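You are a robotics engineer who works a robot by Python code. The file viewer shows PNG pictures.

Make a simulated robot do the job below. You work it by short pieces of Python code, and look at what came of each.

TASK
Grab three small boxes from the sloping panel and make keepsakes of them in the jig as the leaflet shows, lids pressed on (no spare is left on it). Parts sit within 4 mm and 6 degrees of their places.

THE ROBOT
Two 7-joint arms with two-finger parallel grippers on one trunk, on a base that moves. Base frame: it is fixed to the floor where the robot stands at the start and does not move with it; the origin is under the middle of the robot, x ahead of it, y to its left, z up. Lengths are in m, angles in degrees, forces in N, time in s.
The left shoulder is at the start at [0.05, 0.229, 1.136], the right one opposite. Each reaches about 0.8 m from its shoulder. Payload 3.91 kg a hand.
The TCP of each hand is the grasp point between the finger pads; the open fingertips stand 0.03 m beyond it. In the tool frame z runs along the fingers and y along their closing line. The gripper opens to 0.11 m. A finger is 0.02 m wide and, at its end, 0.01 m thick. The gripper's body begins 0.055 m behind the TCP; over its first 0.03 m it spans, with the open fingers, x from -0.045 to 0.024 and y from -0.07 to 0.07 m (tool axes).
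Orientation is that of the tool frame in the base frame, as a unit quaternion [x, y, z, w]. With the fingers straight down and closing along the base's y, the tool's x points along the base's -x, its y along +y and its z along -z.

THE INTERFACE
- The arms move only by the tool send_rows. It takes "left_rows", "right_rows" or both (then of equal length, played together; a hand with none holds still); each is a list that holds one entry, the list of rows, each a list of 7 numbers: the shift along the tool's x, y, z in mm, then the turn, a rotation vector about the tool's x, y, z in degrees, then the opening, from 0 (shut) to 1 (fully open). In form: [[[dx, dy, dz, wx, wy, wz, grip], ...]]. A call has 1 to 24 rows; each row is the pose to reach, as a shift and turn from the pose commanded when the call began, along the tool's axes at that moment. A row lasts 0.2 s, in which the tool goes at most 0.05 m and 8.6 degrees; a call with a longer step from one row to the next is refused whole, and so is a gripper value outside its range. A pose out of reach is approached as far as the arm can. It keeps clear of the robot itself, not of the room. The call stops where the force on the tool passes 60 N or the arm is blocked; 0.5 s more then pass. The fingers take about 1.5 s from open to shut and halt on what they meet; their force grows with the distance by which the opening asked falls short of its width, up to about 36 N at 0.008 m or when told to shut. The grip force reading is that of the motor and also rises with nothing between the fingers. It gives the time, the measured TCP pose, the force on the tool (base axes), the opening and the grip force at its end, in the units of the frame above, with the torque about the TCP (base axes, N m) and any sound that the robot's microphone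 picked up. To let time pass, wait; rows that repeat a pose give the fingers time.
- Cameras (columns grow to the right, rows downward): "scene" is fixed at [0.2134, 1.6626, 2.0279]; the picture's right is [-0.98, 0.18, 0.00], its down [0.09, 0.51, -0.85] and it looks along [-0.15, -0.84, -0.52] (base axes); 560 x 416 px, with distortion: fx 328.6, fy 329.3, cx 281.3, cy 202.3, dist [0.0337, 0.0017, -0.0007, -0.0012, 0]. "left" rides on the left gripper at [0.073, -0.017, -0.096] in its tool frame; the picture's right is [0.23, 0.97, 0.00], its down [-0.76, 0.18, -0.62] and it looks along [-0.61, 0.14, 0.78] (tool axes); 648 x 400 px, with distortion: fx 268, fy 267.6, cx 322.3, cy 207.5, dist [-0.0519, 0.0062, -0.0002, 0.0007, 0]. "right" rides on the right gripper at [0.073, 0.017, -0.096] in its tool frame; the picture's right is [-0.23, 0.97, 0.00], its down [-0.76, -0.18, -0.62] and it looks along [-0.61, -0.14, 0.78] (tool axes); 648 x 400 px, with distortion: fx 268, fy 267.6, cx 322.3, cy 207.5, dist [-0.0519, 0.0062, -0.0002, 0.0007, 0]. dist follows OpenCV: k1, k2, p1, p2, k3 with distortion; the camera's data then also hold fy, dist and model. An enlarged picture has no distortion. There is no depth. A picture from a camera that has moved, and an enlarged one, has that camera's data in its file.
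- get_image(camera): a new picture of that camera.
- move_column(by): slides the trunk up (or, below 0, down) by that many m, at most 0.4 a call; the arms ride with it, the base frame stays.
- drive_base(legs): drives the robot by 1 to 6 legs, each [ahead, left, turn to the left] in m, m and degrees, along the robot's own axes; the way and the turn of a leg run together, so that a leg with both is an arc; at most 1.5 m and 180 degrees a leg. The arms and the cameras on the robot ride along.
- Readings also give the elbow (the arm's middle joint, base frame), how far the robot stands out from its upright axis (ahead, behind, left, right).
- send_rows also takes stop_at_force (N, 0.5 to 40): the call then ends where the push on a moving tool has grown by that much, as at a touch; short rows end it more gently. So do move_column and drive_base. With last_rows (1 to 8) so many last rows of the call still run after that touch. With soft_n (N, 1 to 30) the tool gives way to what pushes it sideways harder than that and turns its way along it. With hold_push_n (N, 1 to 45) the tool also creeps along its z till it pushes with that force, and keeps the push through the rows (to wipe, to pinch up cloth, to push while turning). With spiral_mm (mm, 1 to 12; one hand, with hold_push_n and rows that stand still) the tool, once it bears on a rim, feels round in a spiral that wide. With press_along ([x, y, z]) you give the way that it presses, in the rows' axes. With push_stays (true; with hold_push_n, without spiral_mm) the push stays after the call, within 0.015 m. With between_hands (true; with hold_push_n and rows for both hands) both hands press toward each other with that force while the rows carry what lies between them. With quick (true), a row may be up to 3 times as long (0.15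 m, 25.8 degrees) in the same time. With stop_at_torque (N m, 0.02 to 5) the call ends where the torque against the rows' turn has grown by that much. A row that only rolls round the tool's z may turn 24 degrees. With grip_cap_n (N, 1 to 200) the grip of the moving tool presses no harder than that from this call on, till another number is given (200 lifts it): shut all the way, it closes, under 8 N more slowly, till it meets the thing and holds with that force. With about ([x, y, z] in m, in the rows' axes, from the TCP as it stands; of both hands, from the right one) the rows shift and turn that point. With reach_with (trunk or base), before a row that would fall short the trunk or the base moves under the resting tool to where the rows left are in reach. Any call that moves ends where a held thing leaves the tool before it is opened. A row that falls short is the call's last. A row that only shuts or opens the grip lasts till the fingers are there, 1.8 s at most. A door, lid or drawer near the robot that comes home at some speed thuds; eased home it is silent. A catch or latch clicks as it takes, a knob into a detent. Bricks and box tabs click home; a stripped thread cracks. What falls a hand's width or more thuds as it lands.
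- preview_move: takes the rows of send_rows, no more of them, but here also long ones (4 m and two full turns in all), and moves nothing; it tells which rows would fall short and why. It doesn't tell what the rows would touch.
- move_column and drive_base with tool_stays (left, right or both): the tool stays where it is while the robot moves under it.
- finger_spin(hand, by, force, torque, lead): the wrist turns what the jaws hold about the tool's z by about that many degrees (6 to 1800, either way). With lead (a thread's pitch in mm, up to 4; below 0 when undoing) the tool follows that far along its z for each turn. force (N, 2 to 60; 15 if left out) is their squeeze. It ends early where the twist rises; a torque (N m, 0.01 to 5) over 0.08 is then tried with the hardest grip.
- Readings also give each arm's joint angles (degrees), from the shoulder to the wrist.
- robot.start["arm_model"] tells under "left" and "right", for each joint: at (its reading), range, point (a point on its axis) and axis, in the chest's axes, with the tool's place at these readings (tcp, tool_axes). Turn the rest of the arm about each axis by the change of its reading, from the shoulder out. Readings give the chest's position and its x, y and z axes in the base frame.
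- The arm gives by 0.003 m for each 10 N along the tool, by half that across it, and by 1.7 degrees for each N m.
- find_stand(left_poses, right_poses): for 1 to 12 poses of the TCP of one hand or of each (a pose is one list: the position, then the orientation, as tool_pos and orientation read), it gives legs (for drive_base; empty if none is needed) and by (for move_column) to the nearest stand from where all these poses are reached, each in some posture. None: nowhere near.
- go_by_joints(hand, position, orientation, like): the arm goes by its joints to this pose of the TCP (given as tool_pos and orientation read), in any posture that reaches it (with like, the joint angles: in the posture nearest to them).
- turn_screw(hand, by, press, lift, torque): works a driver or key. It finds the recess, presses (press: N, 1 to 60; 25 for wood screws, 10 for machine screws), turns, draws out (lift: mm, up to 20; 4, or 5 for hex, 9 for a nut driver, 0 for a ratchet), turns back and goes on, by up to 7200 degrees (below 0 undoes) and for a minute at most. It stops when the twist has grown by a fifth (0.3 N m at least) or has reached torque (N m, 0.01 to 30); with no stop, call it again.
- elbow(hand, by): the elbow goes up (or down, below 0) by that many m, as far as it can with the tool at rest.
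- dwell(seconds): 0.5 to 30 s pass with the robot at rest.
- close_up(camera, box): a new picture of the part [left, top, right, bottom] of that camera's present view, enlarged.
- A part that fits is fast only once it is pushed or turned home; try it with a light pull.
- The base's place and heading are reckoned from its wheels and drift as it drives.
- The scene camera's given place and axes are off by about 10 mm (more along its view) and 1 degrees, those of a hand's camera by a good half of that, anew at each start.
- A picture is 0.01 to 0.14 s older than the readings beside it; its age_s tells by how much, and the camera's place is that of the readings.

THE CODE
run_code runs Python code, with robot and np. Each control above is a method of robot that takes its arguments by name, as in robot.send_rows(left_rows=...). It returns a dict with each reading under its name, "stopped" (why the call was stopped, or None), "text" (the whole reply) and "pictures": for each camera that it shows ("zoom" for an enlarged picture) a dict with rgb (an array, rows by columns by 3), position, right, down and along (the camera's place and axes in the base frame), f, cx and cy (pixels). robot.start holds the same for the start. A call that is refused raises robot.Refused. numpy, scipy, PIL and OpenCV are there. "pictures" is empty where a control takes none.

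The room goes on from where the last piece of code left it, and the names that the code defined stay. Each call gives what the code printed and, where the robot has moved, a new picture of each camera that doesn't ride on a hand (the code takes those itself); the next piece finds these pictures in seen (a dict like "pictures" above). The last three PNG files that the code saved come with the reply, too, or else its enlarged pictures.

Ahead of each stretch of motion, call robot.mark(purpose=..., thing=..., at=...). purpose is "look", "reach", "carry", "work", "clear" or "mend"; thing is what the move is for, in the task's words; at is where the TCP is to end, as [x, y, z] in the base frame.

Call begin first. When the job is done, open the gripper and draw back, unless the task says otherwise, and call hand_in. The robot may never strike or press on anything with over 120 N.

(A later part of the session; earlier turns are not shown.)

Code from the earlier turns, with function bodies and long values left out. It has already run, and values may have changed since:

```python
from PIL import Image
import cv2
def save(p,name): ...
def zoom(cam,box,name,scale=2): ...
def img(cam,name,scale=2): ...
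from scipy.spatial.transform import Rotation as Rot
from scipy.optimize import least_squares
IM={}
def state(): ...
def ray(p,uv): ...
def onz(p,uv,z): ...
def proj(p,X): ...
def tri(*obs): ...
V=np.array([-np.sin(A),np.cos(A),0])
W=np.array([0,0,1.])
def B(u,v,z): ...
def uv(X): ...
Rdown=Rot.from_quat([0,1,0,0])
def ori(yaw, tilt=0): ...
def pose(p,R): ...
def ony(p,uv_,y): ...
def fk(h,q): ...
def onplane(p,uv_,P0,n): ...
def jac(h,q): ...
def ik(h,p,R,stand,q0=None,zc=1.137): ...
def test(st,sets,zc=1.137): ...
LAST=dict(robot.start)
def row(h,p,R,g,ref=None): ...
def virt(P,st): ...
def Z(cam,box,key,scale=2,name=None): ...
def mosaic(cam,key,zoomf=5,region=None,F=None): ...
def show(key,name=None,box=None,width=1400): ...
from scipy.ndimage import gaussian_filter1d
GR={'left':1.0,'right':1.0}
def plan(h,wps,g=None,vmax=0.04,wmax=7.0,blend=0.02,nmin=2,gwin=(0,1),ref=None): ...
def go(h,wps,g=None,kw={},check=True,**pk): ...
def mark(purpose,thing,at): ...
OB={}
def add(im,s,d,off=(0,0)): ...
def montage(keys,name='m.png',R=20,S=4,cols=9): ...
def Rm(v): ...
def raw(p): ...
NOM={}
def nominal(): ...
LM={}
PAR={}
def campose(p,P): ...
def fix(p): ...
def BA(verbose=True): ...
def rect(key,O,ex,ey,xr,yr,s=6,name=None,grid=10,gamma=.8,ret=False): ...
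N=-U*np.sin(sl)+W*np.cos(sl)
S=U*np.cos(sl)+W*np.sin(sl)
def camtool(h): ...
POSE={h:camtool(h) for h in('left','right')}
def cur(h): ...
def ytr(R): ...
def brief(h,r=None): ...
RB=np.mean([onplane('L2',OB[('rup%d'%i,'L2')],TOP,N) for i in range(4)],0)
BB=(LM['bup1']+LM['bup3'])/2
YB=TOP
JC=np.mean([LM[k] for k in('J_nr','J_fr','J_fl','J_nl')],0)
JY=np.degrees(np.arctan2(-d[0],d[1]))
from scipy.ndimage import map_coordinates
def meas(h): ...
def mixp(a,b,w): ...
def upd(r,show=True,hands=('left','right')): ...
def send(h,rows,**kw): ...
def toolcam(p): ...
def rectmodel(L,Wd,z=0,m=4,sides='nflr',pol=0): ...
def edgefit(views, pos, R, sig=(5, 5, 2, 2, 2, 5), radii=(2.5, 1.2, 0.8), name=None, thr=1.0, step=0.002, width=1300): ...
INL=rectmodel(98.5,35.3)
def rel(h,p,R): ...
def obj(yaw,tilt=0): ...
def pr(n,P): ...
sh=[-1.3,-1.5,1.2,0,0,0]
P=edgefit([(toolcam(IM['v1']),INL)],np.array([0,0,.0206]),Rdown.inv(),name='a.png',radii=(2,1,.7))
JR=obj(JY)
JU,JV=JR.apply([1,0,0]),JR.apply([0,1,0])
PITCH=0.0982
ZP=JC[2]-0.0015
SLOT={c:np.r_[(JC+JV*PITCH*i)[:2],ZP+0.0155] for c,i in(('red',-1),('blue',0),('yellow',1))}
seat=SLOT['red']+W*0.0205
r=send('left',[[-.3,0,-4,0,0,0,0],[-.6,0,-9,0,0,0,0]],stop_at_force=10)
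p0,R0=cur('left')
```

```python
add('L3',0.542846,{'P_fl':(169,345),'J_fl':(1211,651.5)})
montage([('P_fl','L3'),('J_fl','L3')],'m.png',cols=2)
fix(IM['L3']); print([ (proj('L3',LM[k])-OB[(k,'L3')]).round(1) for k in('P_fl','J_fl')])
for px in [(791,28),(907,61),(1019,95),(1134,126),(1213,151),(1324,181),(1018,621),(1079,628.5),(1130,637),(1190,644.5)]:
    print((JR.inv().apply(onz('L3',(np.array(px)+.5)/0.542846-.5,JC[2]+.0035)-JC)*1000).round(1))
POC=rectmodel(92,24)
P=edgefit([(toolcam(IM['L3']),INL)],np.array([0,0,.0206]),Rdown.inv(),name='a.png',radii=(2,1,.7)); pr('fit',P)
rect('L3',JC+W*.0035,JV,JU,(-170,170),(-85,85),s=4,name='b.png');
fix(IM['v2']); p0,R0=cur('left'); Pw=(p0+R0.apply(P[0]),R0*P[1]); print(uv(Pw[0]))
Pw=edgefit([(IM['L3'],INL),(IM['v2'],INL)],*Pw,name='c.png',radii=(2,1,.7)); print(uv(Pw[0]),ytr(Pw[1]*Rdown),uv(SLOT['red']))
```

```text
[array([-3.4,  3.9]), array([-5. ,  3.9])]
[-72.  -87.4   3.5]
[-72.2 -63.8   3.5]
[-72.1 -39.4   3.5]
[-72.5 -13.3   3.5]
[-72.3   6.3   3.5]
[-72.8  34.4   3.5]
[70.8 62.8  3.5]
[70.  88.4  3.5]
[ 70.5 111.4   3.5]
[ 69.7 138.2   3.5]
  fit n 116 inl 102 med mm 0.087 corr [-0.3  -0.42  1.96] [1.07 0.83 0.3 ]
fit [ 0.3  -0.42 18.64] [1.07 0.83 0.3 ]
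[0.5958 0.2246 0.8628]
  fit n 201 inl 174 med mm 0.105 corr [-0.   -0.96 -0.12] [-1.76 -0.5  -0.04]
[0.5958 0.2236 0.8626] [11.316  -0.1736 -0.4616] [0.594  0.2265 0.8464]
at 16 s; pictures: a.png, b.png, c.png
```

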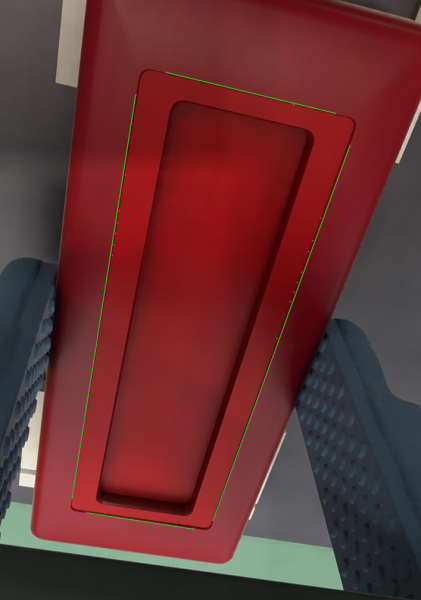

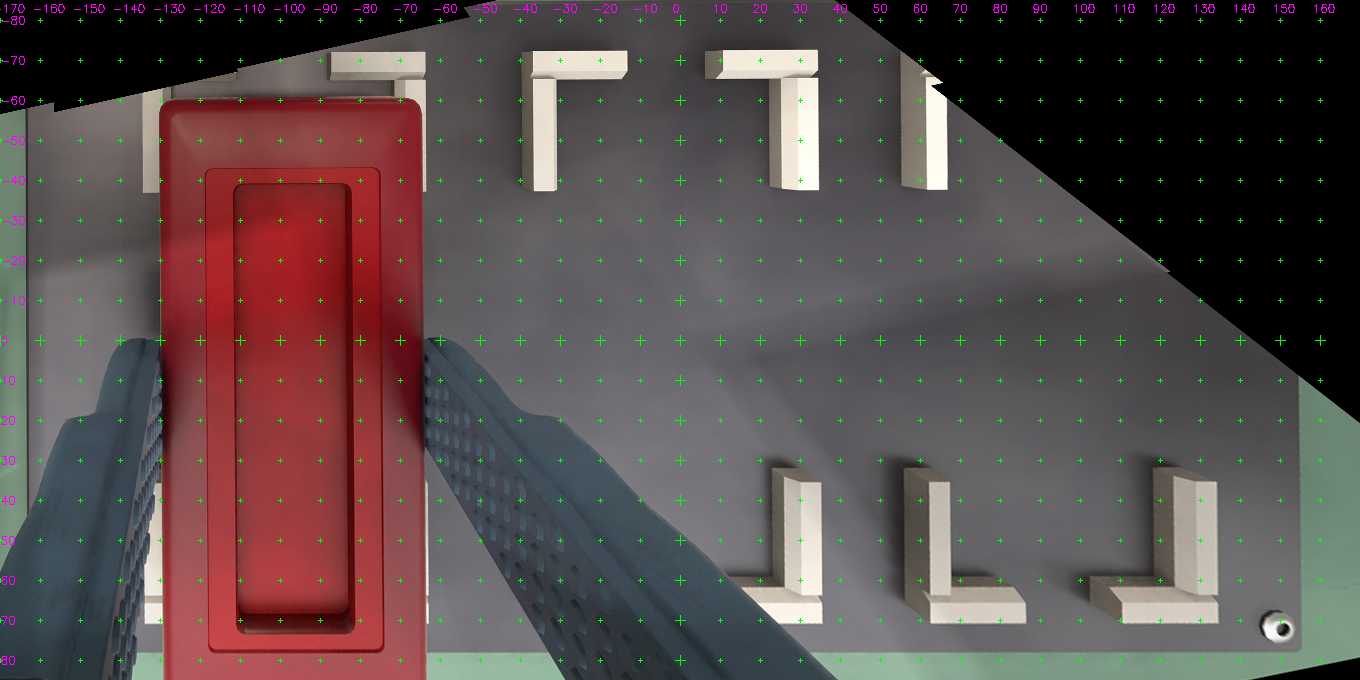

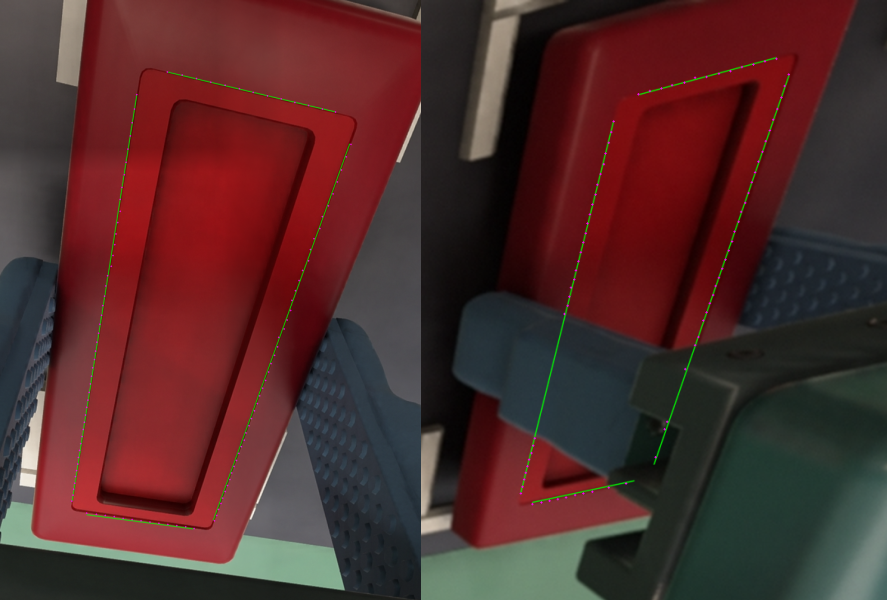

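```python
def jigmodel(i0,camloc):
    # origin: middle of nest i0, at the brackets' top; only edges that stand against the dark plate
    segs=[]
    for i in(-1,0,1):
        c=(i-i0)*PITCH*1000
        for su in(-1,1):
            for sv in(-1,1):
                if su*camloc[0]<71.5+8: segs.append((np.array([su*71.5,c+sv*14,0])/1000,np.array([su*71.5,c+sv*33,0])/1000,0))
                if sv*(camloc[1]-c)<35.3+5: segs.append((np.array([su*38,c+sv*35.3,0])/1000,np.array([su*63,c+sv*35.3,0])/1000,0))
    return segs
IDX={'red':-1,'blue':0,'yellow':1}
def fitjig(h,key,c,name=None,radii=(2.5,1.2,.7)):
    p=toolcam(IM[key]); P=rel(h,np.r_[SLOT[c][:2],JC[2]+.0035],JR); cl=P[1].inv().apply(p['position']-P[0])*1000
    return edgefit([(p,jigmodel(IDX[c],cl))],*P,sig=(3,3,1.5,.3,.3,.5),radii=radii,thr=6,name=name)
PJ=fitjig('left','L3','red','a.png'); pr('jig',PJ)
def fitbox(key,P0=None,name=None,sig=(3,3,.5,.3,.5,1)):
    P0=P0 or (np.array([0,0,.0205]),Rdown.inv())
    return edgefit([(toolcam(IM[key]),rectmodel(98.7,35.7))],*P0,sig=sig,name=name,radii=(2,1,.7))
PB=fitbox('L3'); pr('box',PB)
```

```text
fit n 132 inl 113 med mm 0.042 corr [-0.47  0.24 -0.11] [ 0.28 -0.1   0.22]
jig [ 2.59  1.56 45.58] [0.05 0.05 0.02]
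  fit n 116 inl 108 med mm 0.091 corr [ 0.1  -0.18  0.71] [0.12 0.09 0.17]
box [-0.1  -0.18 19.79] [0.12 0.09 0.17]
at 16 s; pictures: a.png
```

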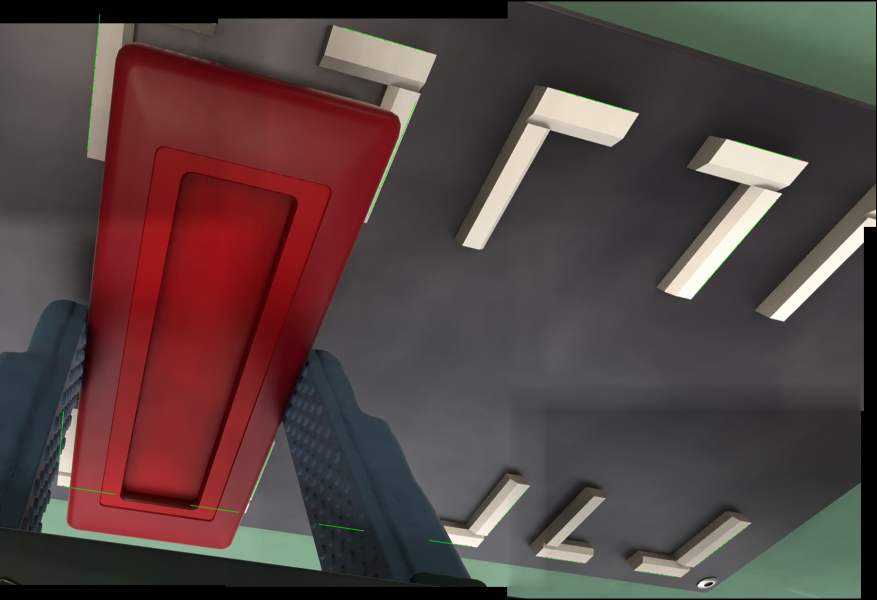

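```python
dx,dy=2.6,1.7
r=send('left',[[dx*.8,dy*.8,3,0,0,0,0]]+[[dx,dy,z,0,0,0,0] for z in(7,10.5,13,14.5,15.7,16.8,17.8,18.8)],stop_at_force=4)
mosaic('left','L4',zoomf=3,region=(100,0,648,280)); Z('right',[420,0,648,190],'v2')
PJ=fitjig('left','L4','red','a.png'); pr('jig',PJ); PB=fitbox('L4'); pr('box',PB)
```

```text
meas-pred [0.2 0.4 4. ] [-0.03  0.03 -0.14]
left t 18.2 uvz [0.5937 0.2271 0.8666] ytr [11.02  0.18  0.09] | read [0.5937 0.2277 0.8667] [11.02  0.14  0.22] 
    F [0.5 0.1 1.8] T [-0.05  0.03  0.03] w 0.0544 gf 19.8 q [75.7, 10.3, -91.0, 105.4, 75.3, -90.4, 95.6] chest 1.1364 stopped None
  fit n 123 inl 113 med mm 0.062 corr [0.38 0.37 1.17] [ 0.11 -0.17  0.21]
jig [-0.62 -0.3  29.47] [0.02 0.01 0.04]
  fit n 115 inl 109 med mm 0.11 corr [ 0.14 -0.27  0.51] [ 0.09 -0.14  0.22]
box [-0.14 -0.27 19.99] [ 0.09 -0.14  0.22]
at 18 s; pictures: scene, v2.png, a.png
```

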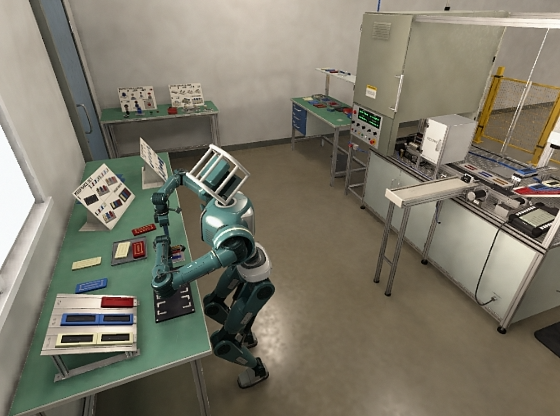

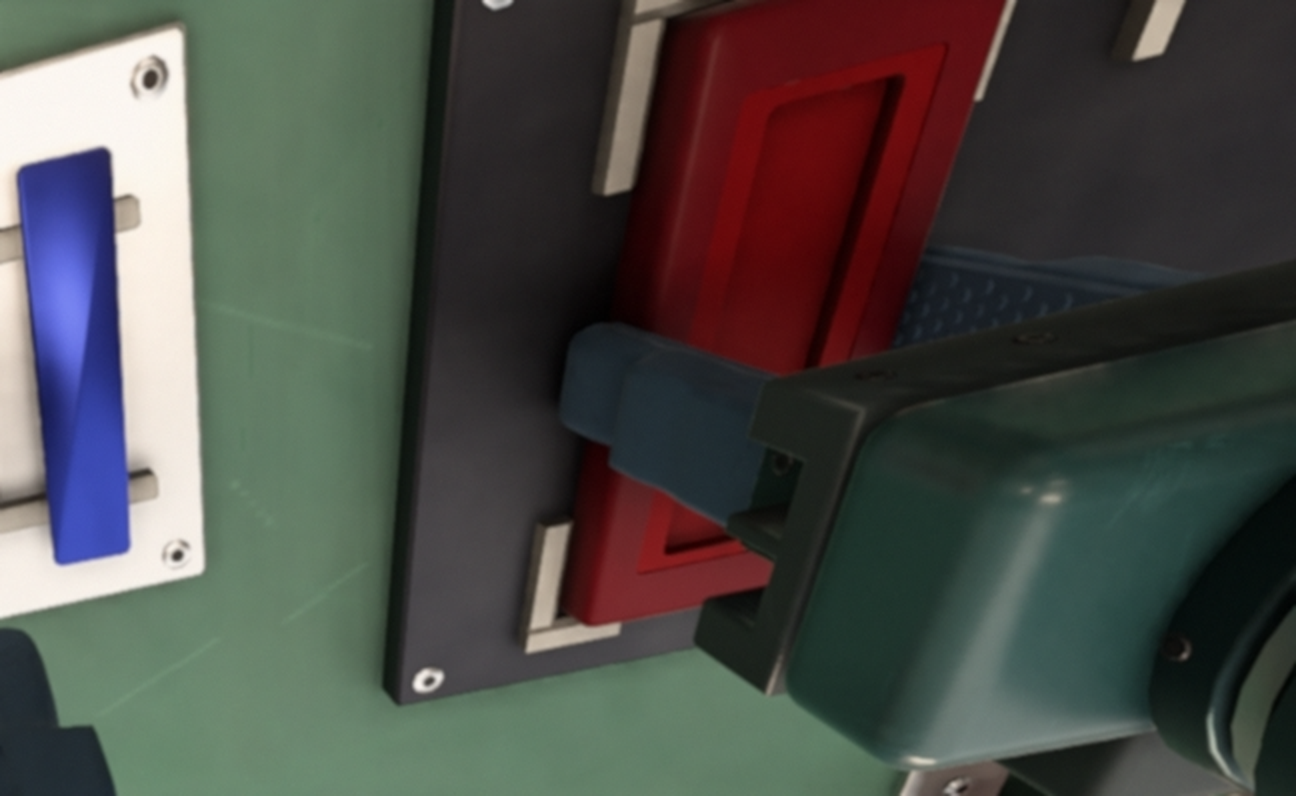

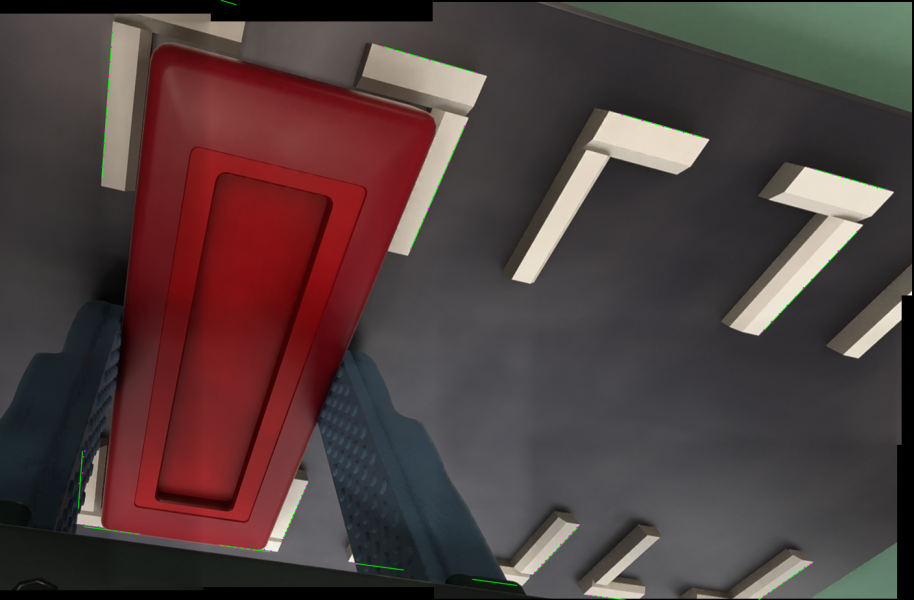

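```python
print(r['text']); print([k for k in r if k not in robot.start])
```

```text
time_s: 18.2
left_tool_pos: [0.5393, 0.3368, 0.8667]
left_orientation: [-0.096, 0.995, 0.002, 0.001]
left_force: [0.5, 0.2, 1.8]
left_torque: [-0.05, 0.02, 0.03]
left_grip_width: 0.0544
left_grasp_force: 19.8
left_joint angles: [75.7, 10.3, -91.0, 105.4, 75.3, -90.4, 95.6]
left_elbow: [0.489, 0.6336, 1.0598]
right_tool_pos: [0.5583, 0.1362, 0.9909]
right_orientation: [-0.096, 0.995, 0.001, -0.001]
right_force: [-0.8, 0.0, 0.0]
right_torque: [-0.03, -0.01, 0.01]
right_grip_width: 0.0305
right_grasp_force: 0.1
right_joint angles: [97.3, 66.3, -87.9, 133.5, -81.7, 94.3, -112.9]
right_elbow: [0.4775, -0.1519, 1.1537]
left joints allow a turn about the tool's z of: [270.0, -90.0]
trunk travel left (down, up): [-0.356, 0.147]
robot x, y, heading: [0.1931, 0.3083, 10.8]
stands out: [0.408, 0.295, 0.313, 0.563]
chest position: [0.1969, 0.3068, 1.1364]
chest axes: [[0.9829, 0.1843, 0.0001], [-0.1843, 0.9829, 0.0], [-0.0001, 0.0, 1.0]]
["left joints allow a turn about the tool's z of"]
at 18 s; pictures: none, as the robot has not moved
```

```python
def release_reach(c_old,c_new,BOX):
    p0,R0=cur('left'); mark('clear',c_old+' small box',p0+W*.05)
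    tgt=BOX+N*0.0245; g=0.072/.11
    send('left',[[0,0,-0.3,0,0,0,g]]*2) if False else send('left',[[0,0,0,0,0,0,g]])
    mark('reach',c_new+' small box',BOX+N*.0205)
    go('left',[(p0+W*.075,R0),(tgt+N*.06,ori(JY,24)),(tgt,ori(JY,24))],blend=.04)
    Z('left',[130,0,520,260],'v1')
    P=rel('left',BOX,obj(JY,24)); pr('pred',P); P=fitbox('v1',P,'a.png',sig=(3,3,1.5,.3,.5,1)); pr('box',P); return P
PB=release_reach('red','blue',BB)
```

```text
meas-pred [-1.4  0.2 -1.5] [ 0.04 -0.01  0.04]
left t 18.8 uvz [0.5923 0.2273 0.865 ] ytr [11.06  0.17  0.13] | read [0.5919 0.2272 0.8652] [11.02  0.14  0.22] 
    F [ 0.3 -0.7  0.4] T [-0.01 -0.01  0.01] w 0.0725 gf 0.0 q [75.5, 10.3, -91.1, 105.4, 75.2, -90.3, 95.6] chest 1.1363 stopped None
   >> left_mean force: [0.72, -0.47, 0.63]
   >> right_mean force: [0.0, 0.0, -0.13]
meas-pred [ 0.2  1.  -0.8] [ 0.2  -0.12 -0.11]
left t 22.4 uvz [0.9222 0.4747 0.9724] ytr [10.96 23.94 -0.06] | read [0.9222 0.4755 0.9724] [11.05 23.87 -0.11] 
    F [-0.1 -0.6 -0.1] T [ 0.03 -0.02  0.01] w 0.0725 gf 0.0 q [86.2, 28.8, -80.2, 62.4, 70.1, -75.5, 34.5] chest 1.1344 stopped None
pred [-0.09 -0.49 24.11] [ 0.02 -0.06 -0.09]
  fit n 116 inl 116 med mm 0.026 corr [ 0.14 -1.05  0.51] [0.05 0.1  0.07]
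box [-0.22 -1.54 23.6 ] [ 0.06  0.04 -0.02]
at 22 s; pictures: scene, v1.png, a.png
```

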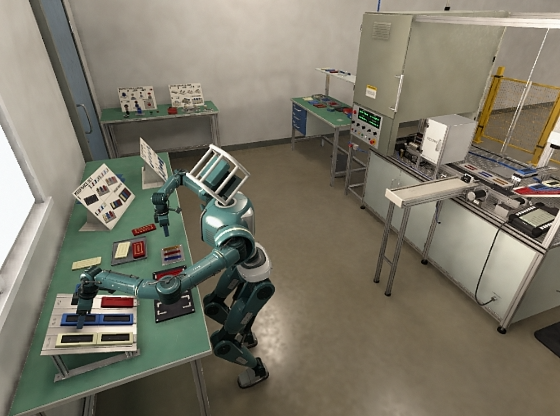

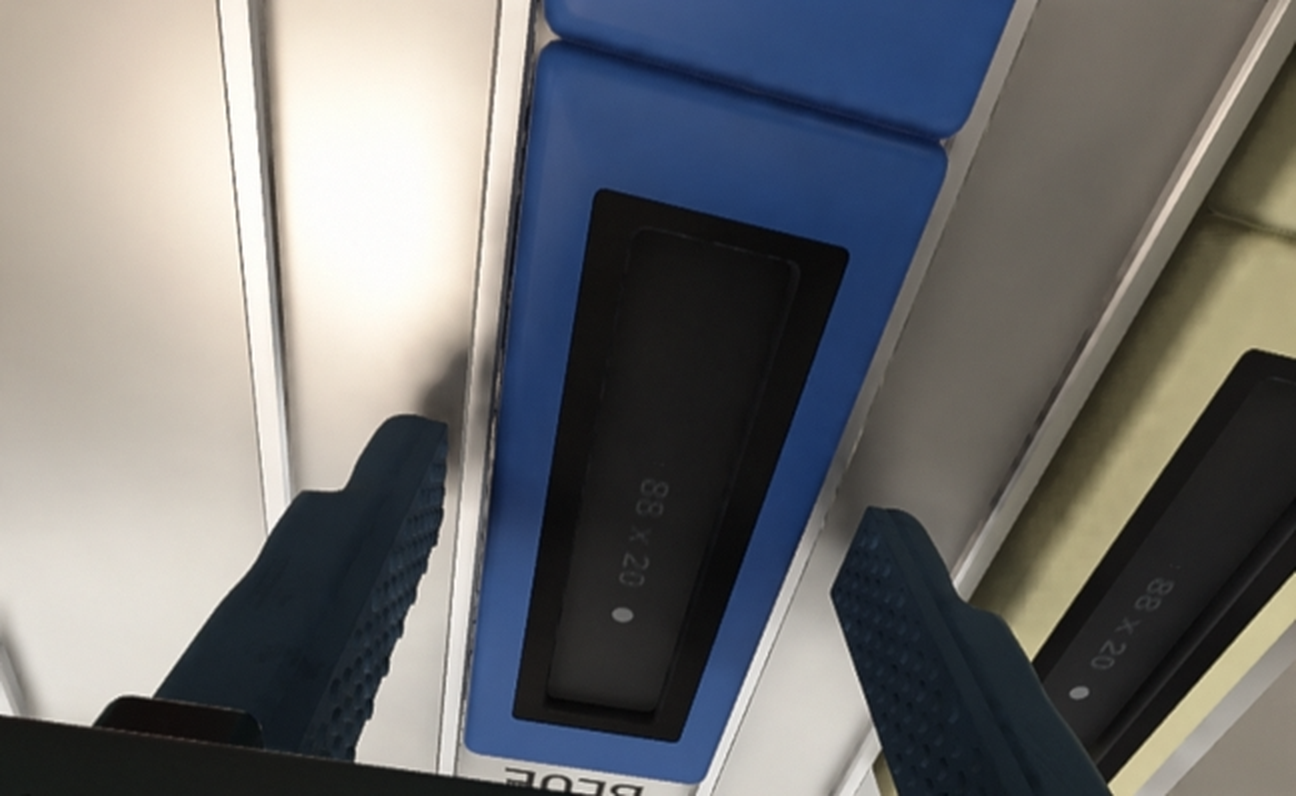

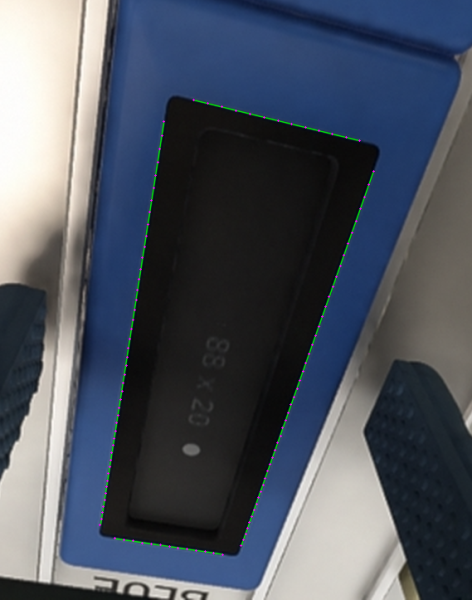

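```python
def grip_carry(c,PB,key):
    d=PB[0]*1000; sh=[float(d[0]),float(d[1]+.2),float(d[2]-20.5),0,0,0]
    send('left',[sh+[0.068/.11],sh+[0.062/.11],sh+[0.0]],grip_cap_n=22)
    assert 0.051<LAST['left_grip_width']<0.057
    seat=SLOT[c]+W*0.0203; mark('carry',c+' small box',seat); p0,R0=cur('left')
    go('left',[(p0+N*.055+S*.002,R0),(seat+W*.08,ori(JY)),(seat+W*.019,ori(JY))],blend=.035)
    mosaic('left',key,zoomf=3,region=(0,0,648,280))
    PJ=fitjig('left',key,c,'a.png'); pr('jig',PJ); PB=fitbox(key,name='b.png',sig=(3,3,1,.3,1,1)); pr('box',PB); return PJ,PB
PJ,PB=grip_carry('blue',PB,'L5')
```

```text
meas-pred [ 1.4 -0.2  0.4] [ 0.12 -0.06 -0.06]
left t 23.6 uvz [0.9244 0.4732 0.9698] ytr [11.02 23.91 -0.09] | read [0.925  0.474  0.9701] [11.05 23.87 -0.11] 
    F [1.8 0.4 0.4] T [0.   0.02 0.  ] w 0.0547 gf 15.0 q [86.0, 28.2, -80.2, 61.5, 70.0, -75.2, 34.3] chest 1.1344 stopped None
   >> left_mean force: [-0.01, 0.03, 0.12]
   >> right_mean force: [-0.29, -0.28, -0.03]
meas-pred [-2.6  0.3 -2.2] [-0.07  0.23 -0.27]
left t 26.8 uvz [0.5917 0.3249 0.8836] ytr [10.79  0.23 -0.27] | read [0.5907 0.3256 0.8832] [10.78  0.21 -0.25] 
    F [ 0.2 -0.  -1.1] T [ 0.01 -0.    0.02] w 0.0545 gf 21.0 q [76.4, 29.1, -88.1, 120.2, 77.2, -91.6, 90.8] chest 1.1337 stopped None
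  fit n 117 inl 101 med mm 0.033 corr [-0.75  0.8  -0.65] [ 0.39 -0.09  0.14]
jig [-1.61  0.74 48.28] [0.66 0.15 0.21]
  fit n 116 inl 116 med mm 0.024 corr [-0.82 -0.22  0.08] [ 0.06  0.11 -0.02]
box [ 0.82 -0.22 20.42] [ 0.06  0.11 -0.02]
at 27 s; pictures: scene, a.png, b.png
```

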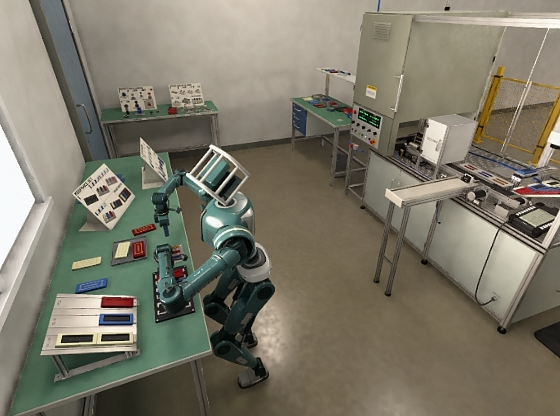

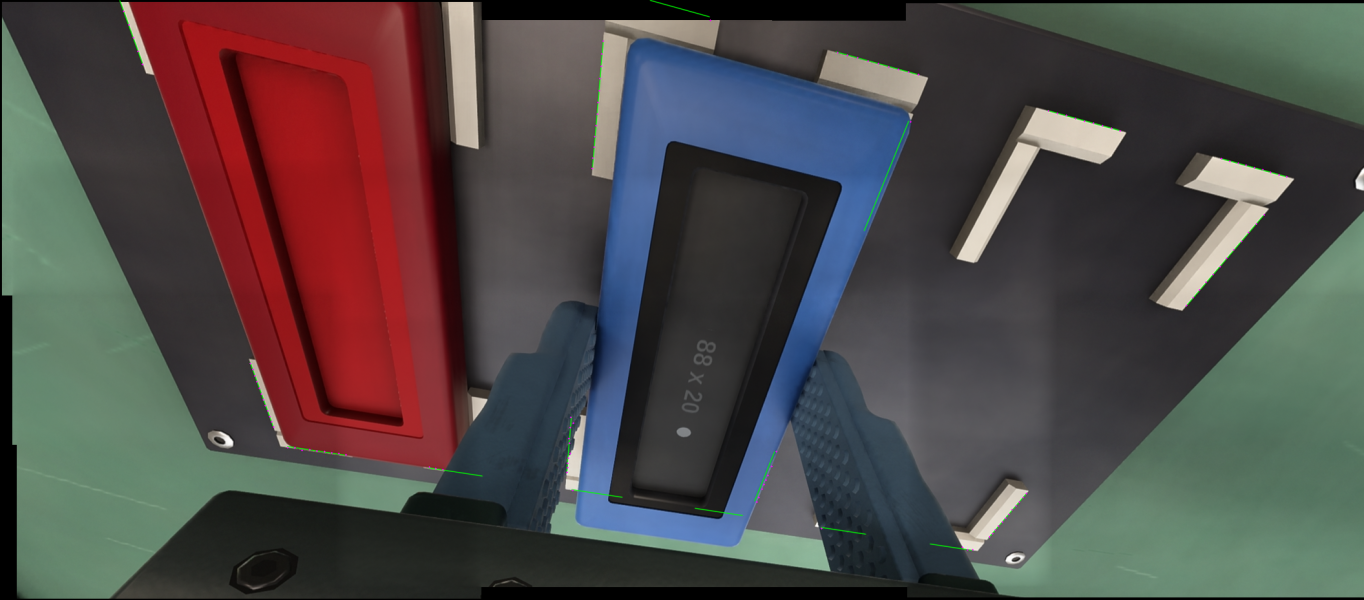

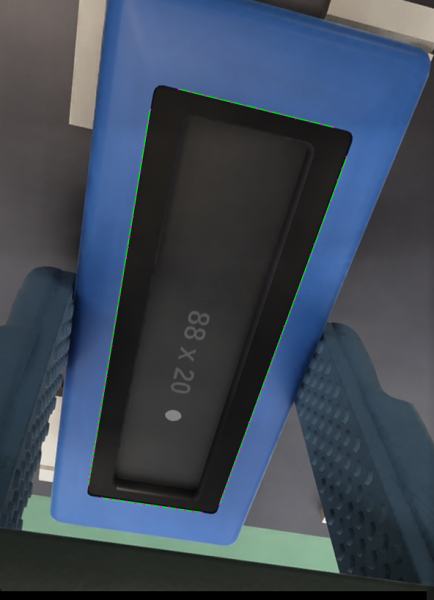

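```python
def lower_box(c,PJ,PB,key):
    w=(PJ[1]*PB[1].inv()).as_rotvec(degrees=True)*[.6,.6,1]; dR=Rot.from_rotvec(w,degrees=True)
    d=(PJ[0]+PJ[1].apply([0,0,.0095])-dR.apply(PB[0]))*1000; print('d',d,w)
    rows=[list(np.r_[d[:2]*.8,3,w*.8,0])]+[list(np.r_[d[:2],z,w,0]) for z in(7.5,d[2]-6.5,d[2]-3.2,d[2]-1.2,d[2]+.2,d[2]+1.2,d[2]+2)]
    send('left',[[float(a) for a in x] for x in rows],stop_at_force=4)
    mosaic('left',key,zoomf=3,region=(0,0,648,280))
    PJ=fitjig('left',key,c,'a.png'); pr('jig',PJ); PB=fitbox(key,sig=(3,3,1,.3,1,1)); pr('box',PB)
lower_box('blue',PJ,PB,'L6')
```

```text
d [-2.4618  0.7274 18.3639] [-0.3621  0.0191 -0.2249]
meas-pred [ 1.2 -0.3  5.1] [-0.28 -0.23  0.21]
left t 28.8 uvz [0.5954 0.3253 0.8683] ytr [10.73 -0.02  0.3 ] | read [0.5953 0.3256 0.8684] [10.67 -0.09  0.24] 
    F [-0.5  0.4 -0.5] T [ 0.01 -0.    0.01] w 0.0545 gf 21.1 q [75.0, 28.9, -89.4, 118.5, 75.3, -90.7, 89.6] chest 1.1336 stopped stopped in row 7 (left hand): the force on the tool changed by as much as was asked; the commanded pose now lies on the row's line, as far along as the tool got
   >> stopped in row 7 (left hand): the force on the tool changed by as much as was asked; the commanded pose now lies on the row's line, as far along as the tool got
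  fit n 126 inl 107 med mm 0.039 corr [-0.49  0.46  0.43] [ 0.13 -0.09  0.22]
jig [ 1.63 -0.33 31.97] [-0.18 -0.1   0.34]
  fit n 116 inl 116 med mm 0.024 corr [-0.92 -0.23  0.19] [ 0.04 -0.69  0.02]
box [ 0.92 -0.23 20.31] [ 0.04 -0.69  0.02]
at 29 s; pictures: scene, a.png
```

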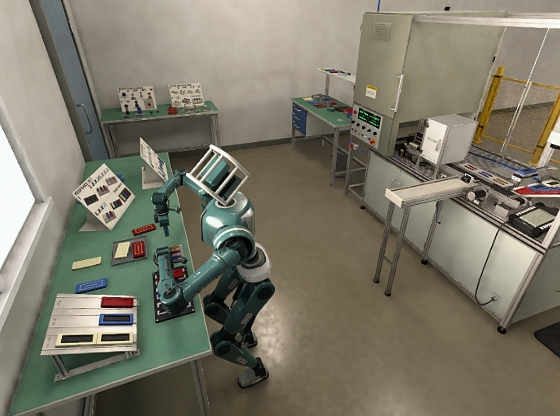

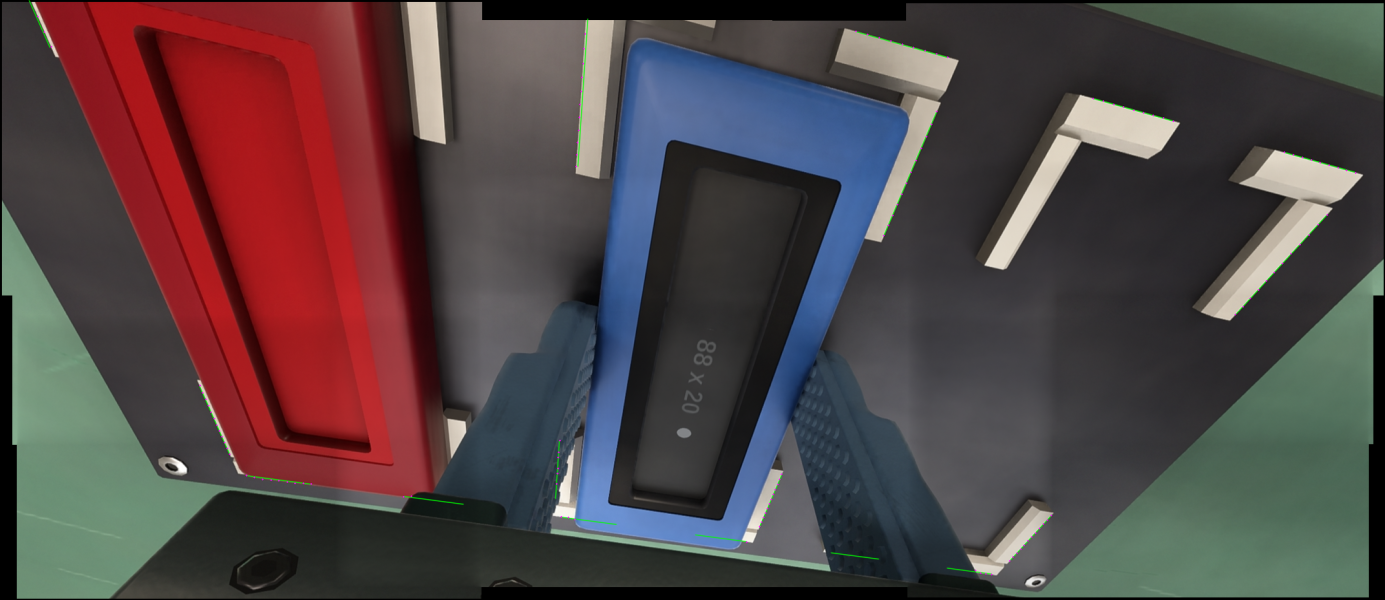

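```python
g=0.072/.11
send('left',[[.7,0,2.2,0,0,-.2,0],[.7,0,2.3,0,0,-.2,0],[.7,0,2.3,0,0,-.2,g]])
mosaic('left','L7',zoomf=3,region=(0,0,648,280))
PJ=fitjig('left','L7','blue','b.png'); pr('jig',PJ); PB=fitbox('L7',sig=(3,3,2,.3,1,1)); pr('box',PB)
print('box in nest',PJ[1].inv().apply(PB[0]-PJ[0])*1000)
def reach_box(c_new,BOX):
    p0,R0=cur('left'); tgt=BOX+N*0.0245
    mark('reach',c_new+' small box',BOX+N*.0205)
    go('left',[(p0+W*.075,R0),(tgt+N*.06,ori(JY,24)),(tgt,ori(JY,24))],blend=.04)
    Z('left',[130,0,520,260],'v1')
    P=rel('left',BOX,obj(JY,24)); pr('pred',P); P=fitbox('v1',P,'a.png',sig=(3,3,1.5,.3,.5,1)); pr('box',P); return P
assert abs(PJ[1].inv().apply(PB[0]-PJ[0])[2]*1000-9.5)<1
PB=reach_box('yellow',YB-V*.001)
```

```text
meas-pred [ 0.2 -0.6 -1. ] [ 0.29 -0.04 -0.09]
left t 29.6 uvz [0.5948 0.325  0.8655] ytr [11.08 -0.04  0.26] | read [0.5949 0.3243 0.8651] [11.25 -0.09  0.24] 
    F [-0.4  0.3 -0.4] T [ 0.03 -0.01  0.  ] w 0.0722 gf 0.0 q [74.5, 28.9, -89.7, 118.4, 74.8, -90.4, 90.0] chest 1.1336 stopped None
  fit n 136 inl 115 med mm 0.083 corr [-0.83  0.11  1.18] [ 0.22 -0.05  0.1 ]
jig [ 1.37 -0.32 28.41] [-0.04 -0.08 -0.12]
  fit n 116 inl 116 med mm 0.022 corr [-0.81 -0.16  2.36] [ 0.03  0.11 -0.19]
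box [ 0.81 -0.16 18.14] [ 0.03  0.11 -0.19]
box in nest [ 0.5777  0.1597 10.2649]
meas-pred [2.1 1.9 0.8] [-0.07  0.01  0.21]
left t 33.1 uvz [0.9243 0.5734 0.9738] ytr [10.79 24.01  0.21] | read [0.9243 0.5741 0.9737] [10.75 24.01  0.18] 
    F [-0.3  0.4  1.1] T [0.   0.   0.03] w 0.0722 gf 0.0 q [85.0, 37.2, -76.9, 59.3, 72.4, -74.3, 22.0] chest 1.1341 stopped None
pred [ 2.25 -1.95 24.39] [-0.18  0.01  0.06]
  fit n 116 inl 116 med mm 0.024 corr [-0.32  0.61 -0.46] [0.02 0.08 0.24]
box [ 2.56 -1.34 24.85] [-0.16  0.09  0.3 ]
at 33 s; pictures: scene, b.png, v1.png, a.png
```

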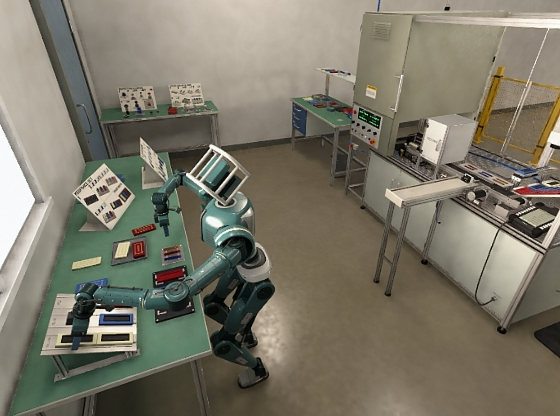

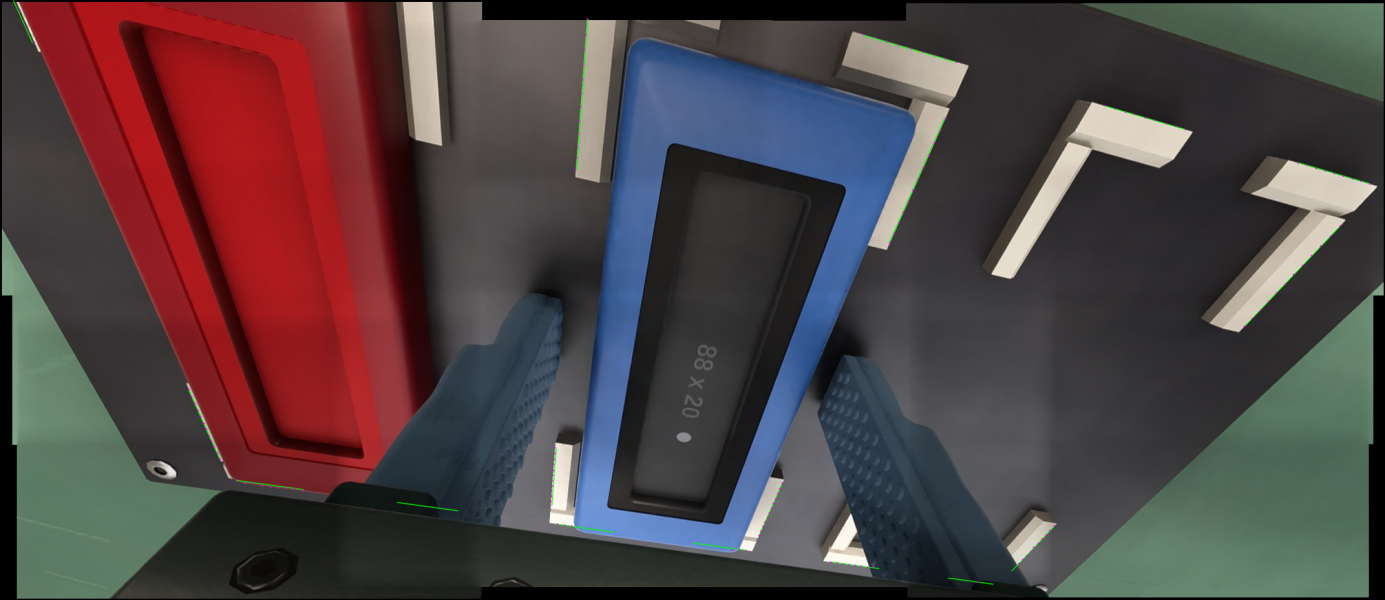

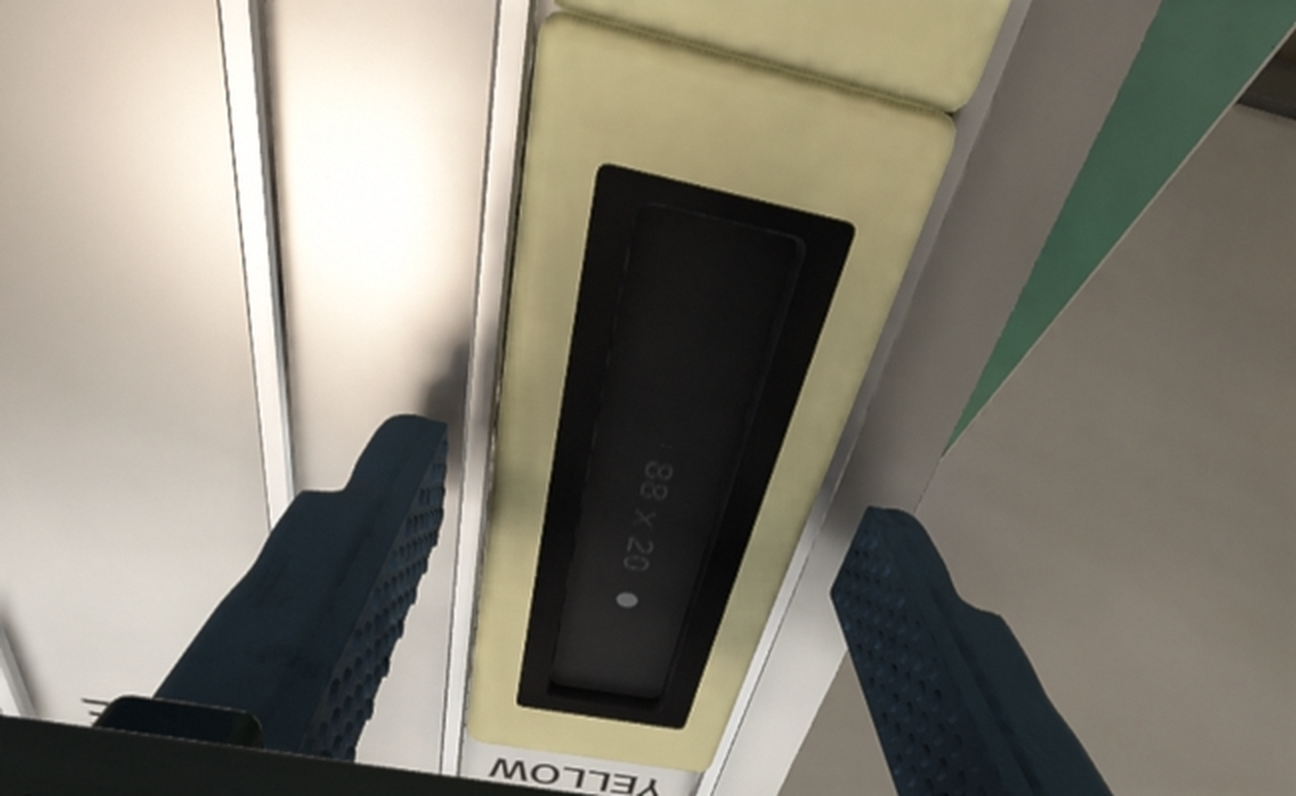

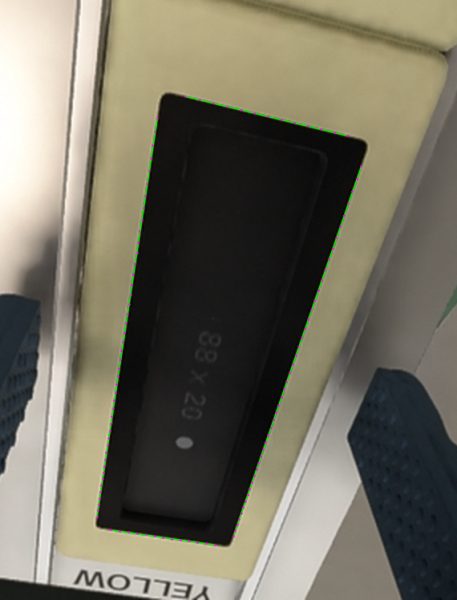

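```python
PJ,PB=grip_carry('yellow',PB,'L8')
```

```text
meas-pred [-0.4 -1.  -1.1] [-0.04 -0.02 -0.  ]
left t 34.1 uvz [0.9235 0.5718 0.9683] ytr [10.77 24.    0.21] | read [0.9221 0.5715 0.9673] [10.75 24.01  0.18] 
    F [0.  0.  0.7] T [ 0.03 -0.02 -0.01] w 0.0544 gf 15.6 q [84.3, 37.3, -77.0, 60.0, 72.0, -73.9, 22.7] chest 1.1341 stopped None
   >> left_mean force: [-0.01, 0.29, -0.11]
   >> right_mean force: [-0.16, 0.42, 0.0]
meas-pred [-2.4  0.4 -1. ] [-0.05 -0.   -0.07]
left t 37.3 uvz [0.5921 0.4232 0.8848] ytr [10.8  -0.   -0.07] | read [0.5919 0.4247 0.8847] [10.78 -0.01 -0.11] 
    F [ 0.4 -0.3 -1.2] T [-0.02 -0.05  0.01] w 0.0543 gf 21.0 q [74.5, 49.1, -85.7, 128.1, 77.5, -90.3, 78.7] chest 1.1344 stopped None
  fit n 65 inl 56 med mm 0.042 corr [-0.57  0.55 -1.05] [ 0.31 -0.15  0.27]
jig [-1.88  0.22 49.86] [ 0.38 -0.15  0.32]
  fit n 116 inl 116 med mm 0.022 corr [ 1.02 -0.18  0.74] [0.03 0.1  0.2 ]
box [-1.02 -0.18 19.76] [0.03 0.1  0.2 ]
at 37 s; pictures: scene, a.png, b.png
```

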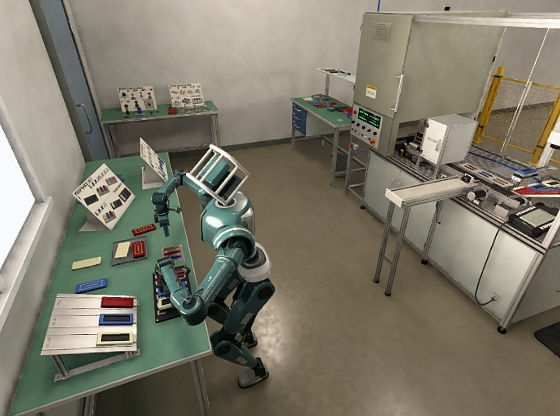

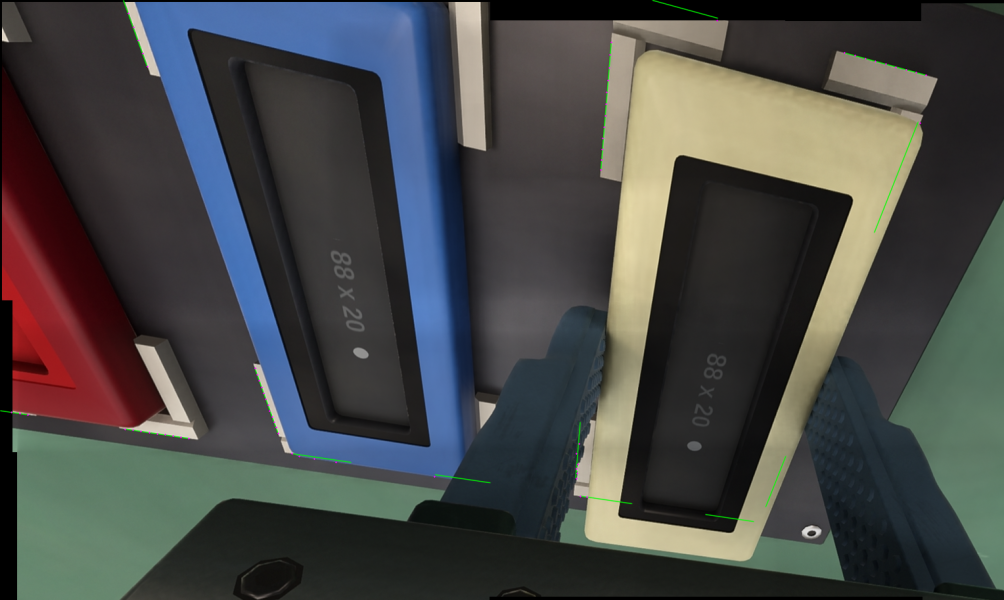

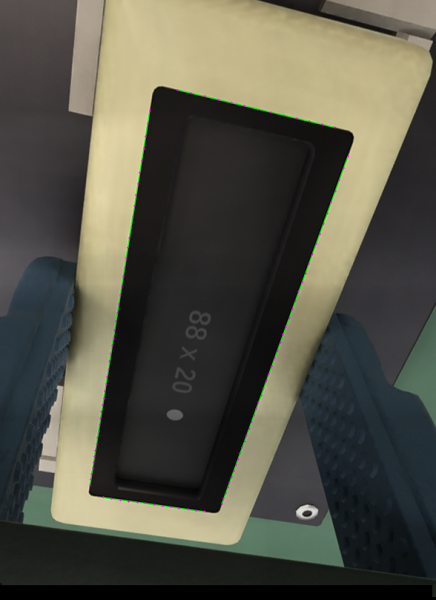

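```python
send('left',[[-.7,.3,z,-.15,.1,-.1,0] for z in(4,10,15,18,19.3,19.8)])
mosaic('left','L9',zoomf=3,region=(0,0,520,280))
PJ=fitjig('left','L9','yellow','a.png'); pr('jig',PJ); PB=fitbox('L9',sig=(3,3,1,.3,1,1)); pr('box',PB); print('box in nest',PJ[1].inv().apply(PB[0]-PJ[0])*1000)
# measure the bars from views already taken
PC=np.mean([LM[k] for k in('P_nr','P_fr','P_fl','P_nl')],0); print(uv(PC))
Image.fromarray(np.vstack([np.hstack([rect(k,PC+W*.012,JV,JU,(-70,70),(-60,60),s=5) for k in ks]) for ks in(('R2','R1'),('s_pen','r_jig'))])).save('b.png')
```

```text
meas-pred [ 0.2 -1.6  1.6] [-0.12  0.17 -0.12]
left t 38.8 uvz [0.593  0.4219 0.8665] ytr [10.78  0.07 -0.04] | read [0.5926 0.4217 0.8666] [10.78  0.11 -0.01] 
    F [-2.7  0.3  2.6] T [ 0.06 -0.07  0.02] w 0.0545 gf 21.0 q [72.4, 48.6, -87.1, 126.7, 74.4, -88.7, 78.2] chest 1.1345 stopped None
  fit n 81 inl 77 med mm 0.041 corr [-1.59 -0.11 -0.07] [0.31 0.13 0.18]
jig [ 0.12  0.9  30.63] [0.35 0.2  0.26]
  fit n 116 inl 116 med mm 0.023 corr [ 0.88 -0.19  0.91] [ 0.04 -0.79  0.21]
box [-0.88 -0.19 19.59] [ 0.04 -0.79  0.21]
box in nest [ 0.958  -1.031  11.0542]
[0.5681 0.0347 0.8247]
at 39 s; pictures: scene, a.png, b.png
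```

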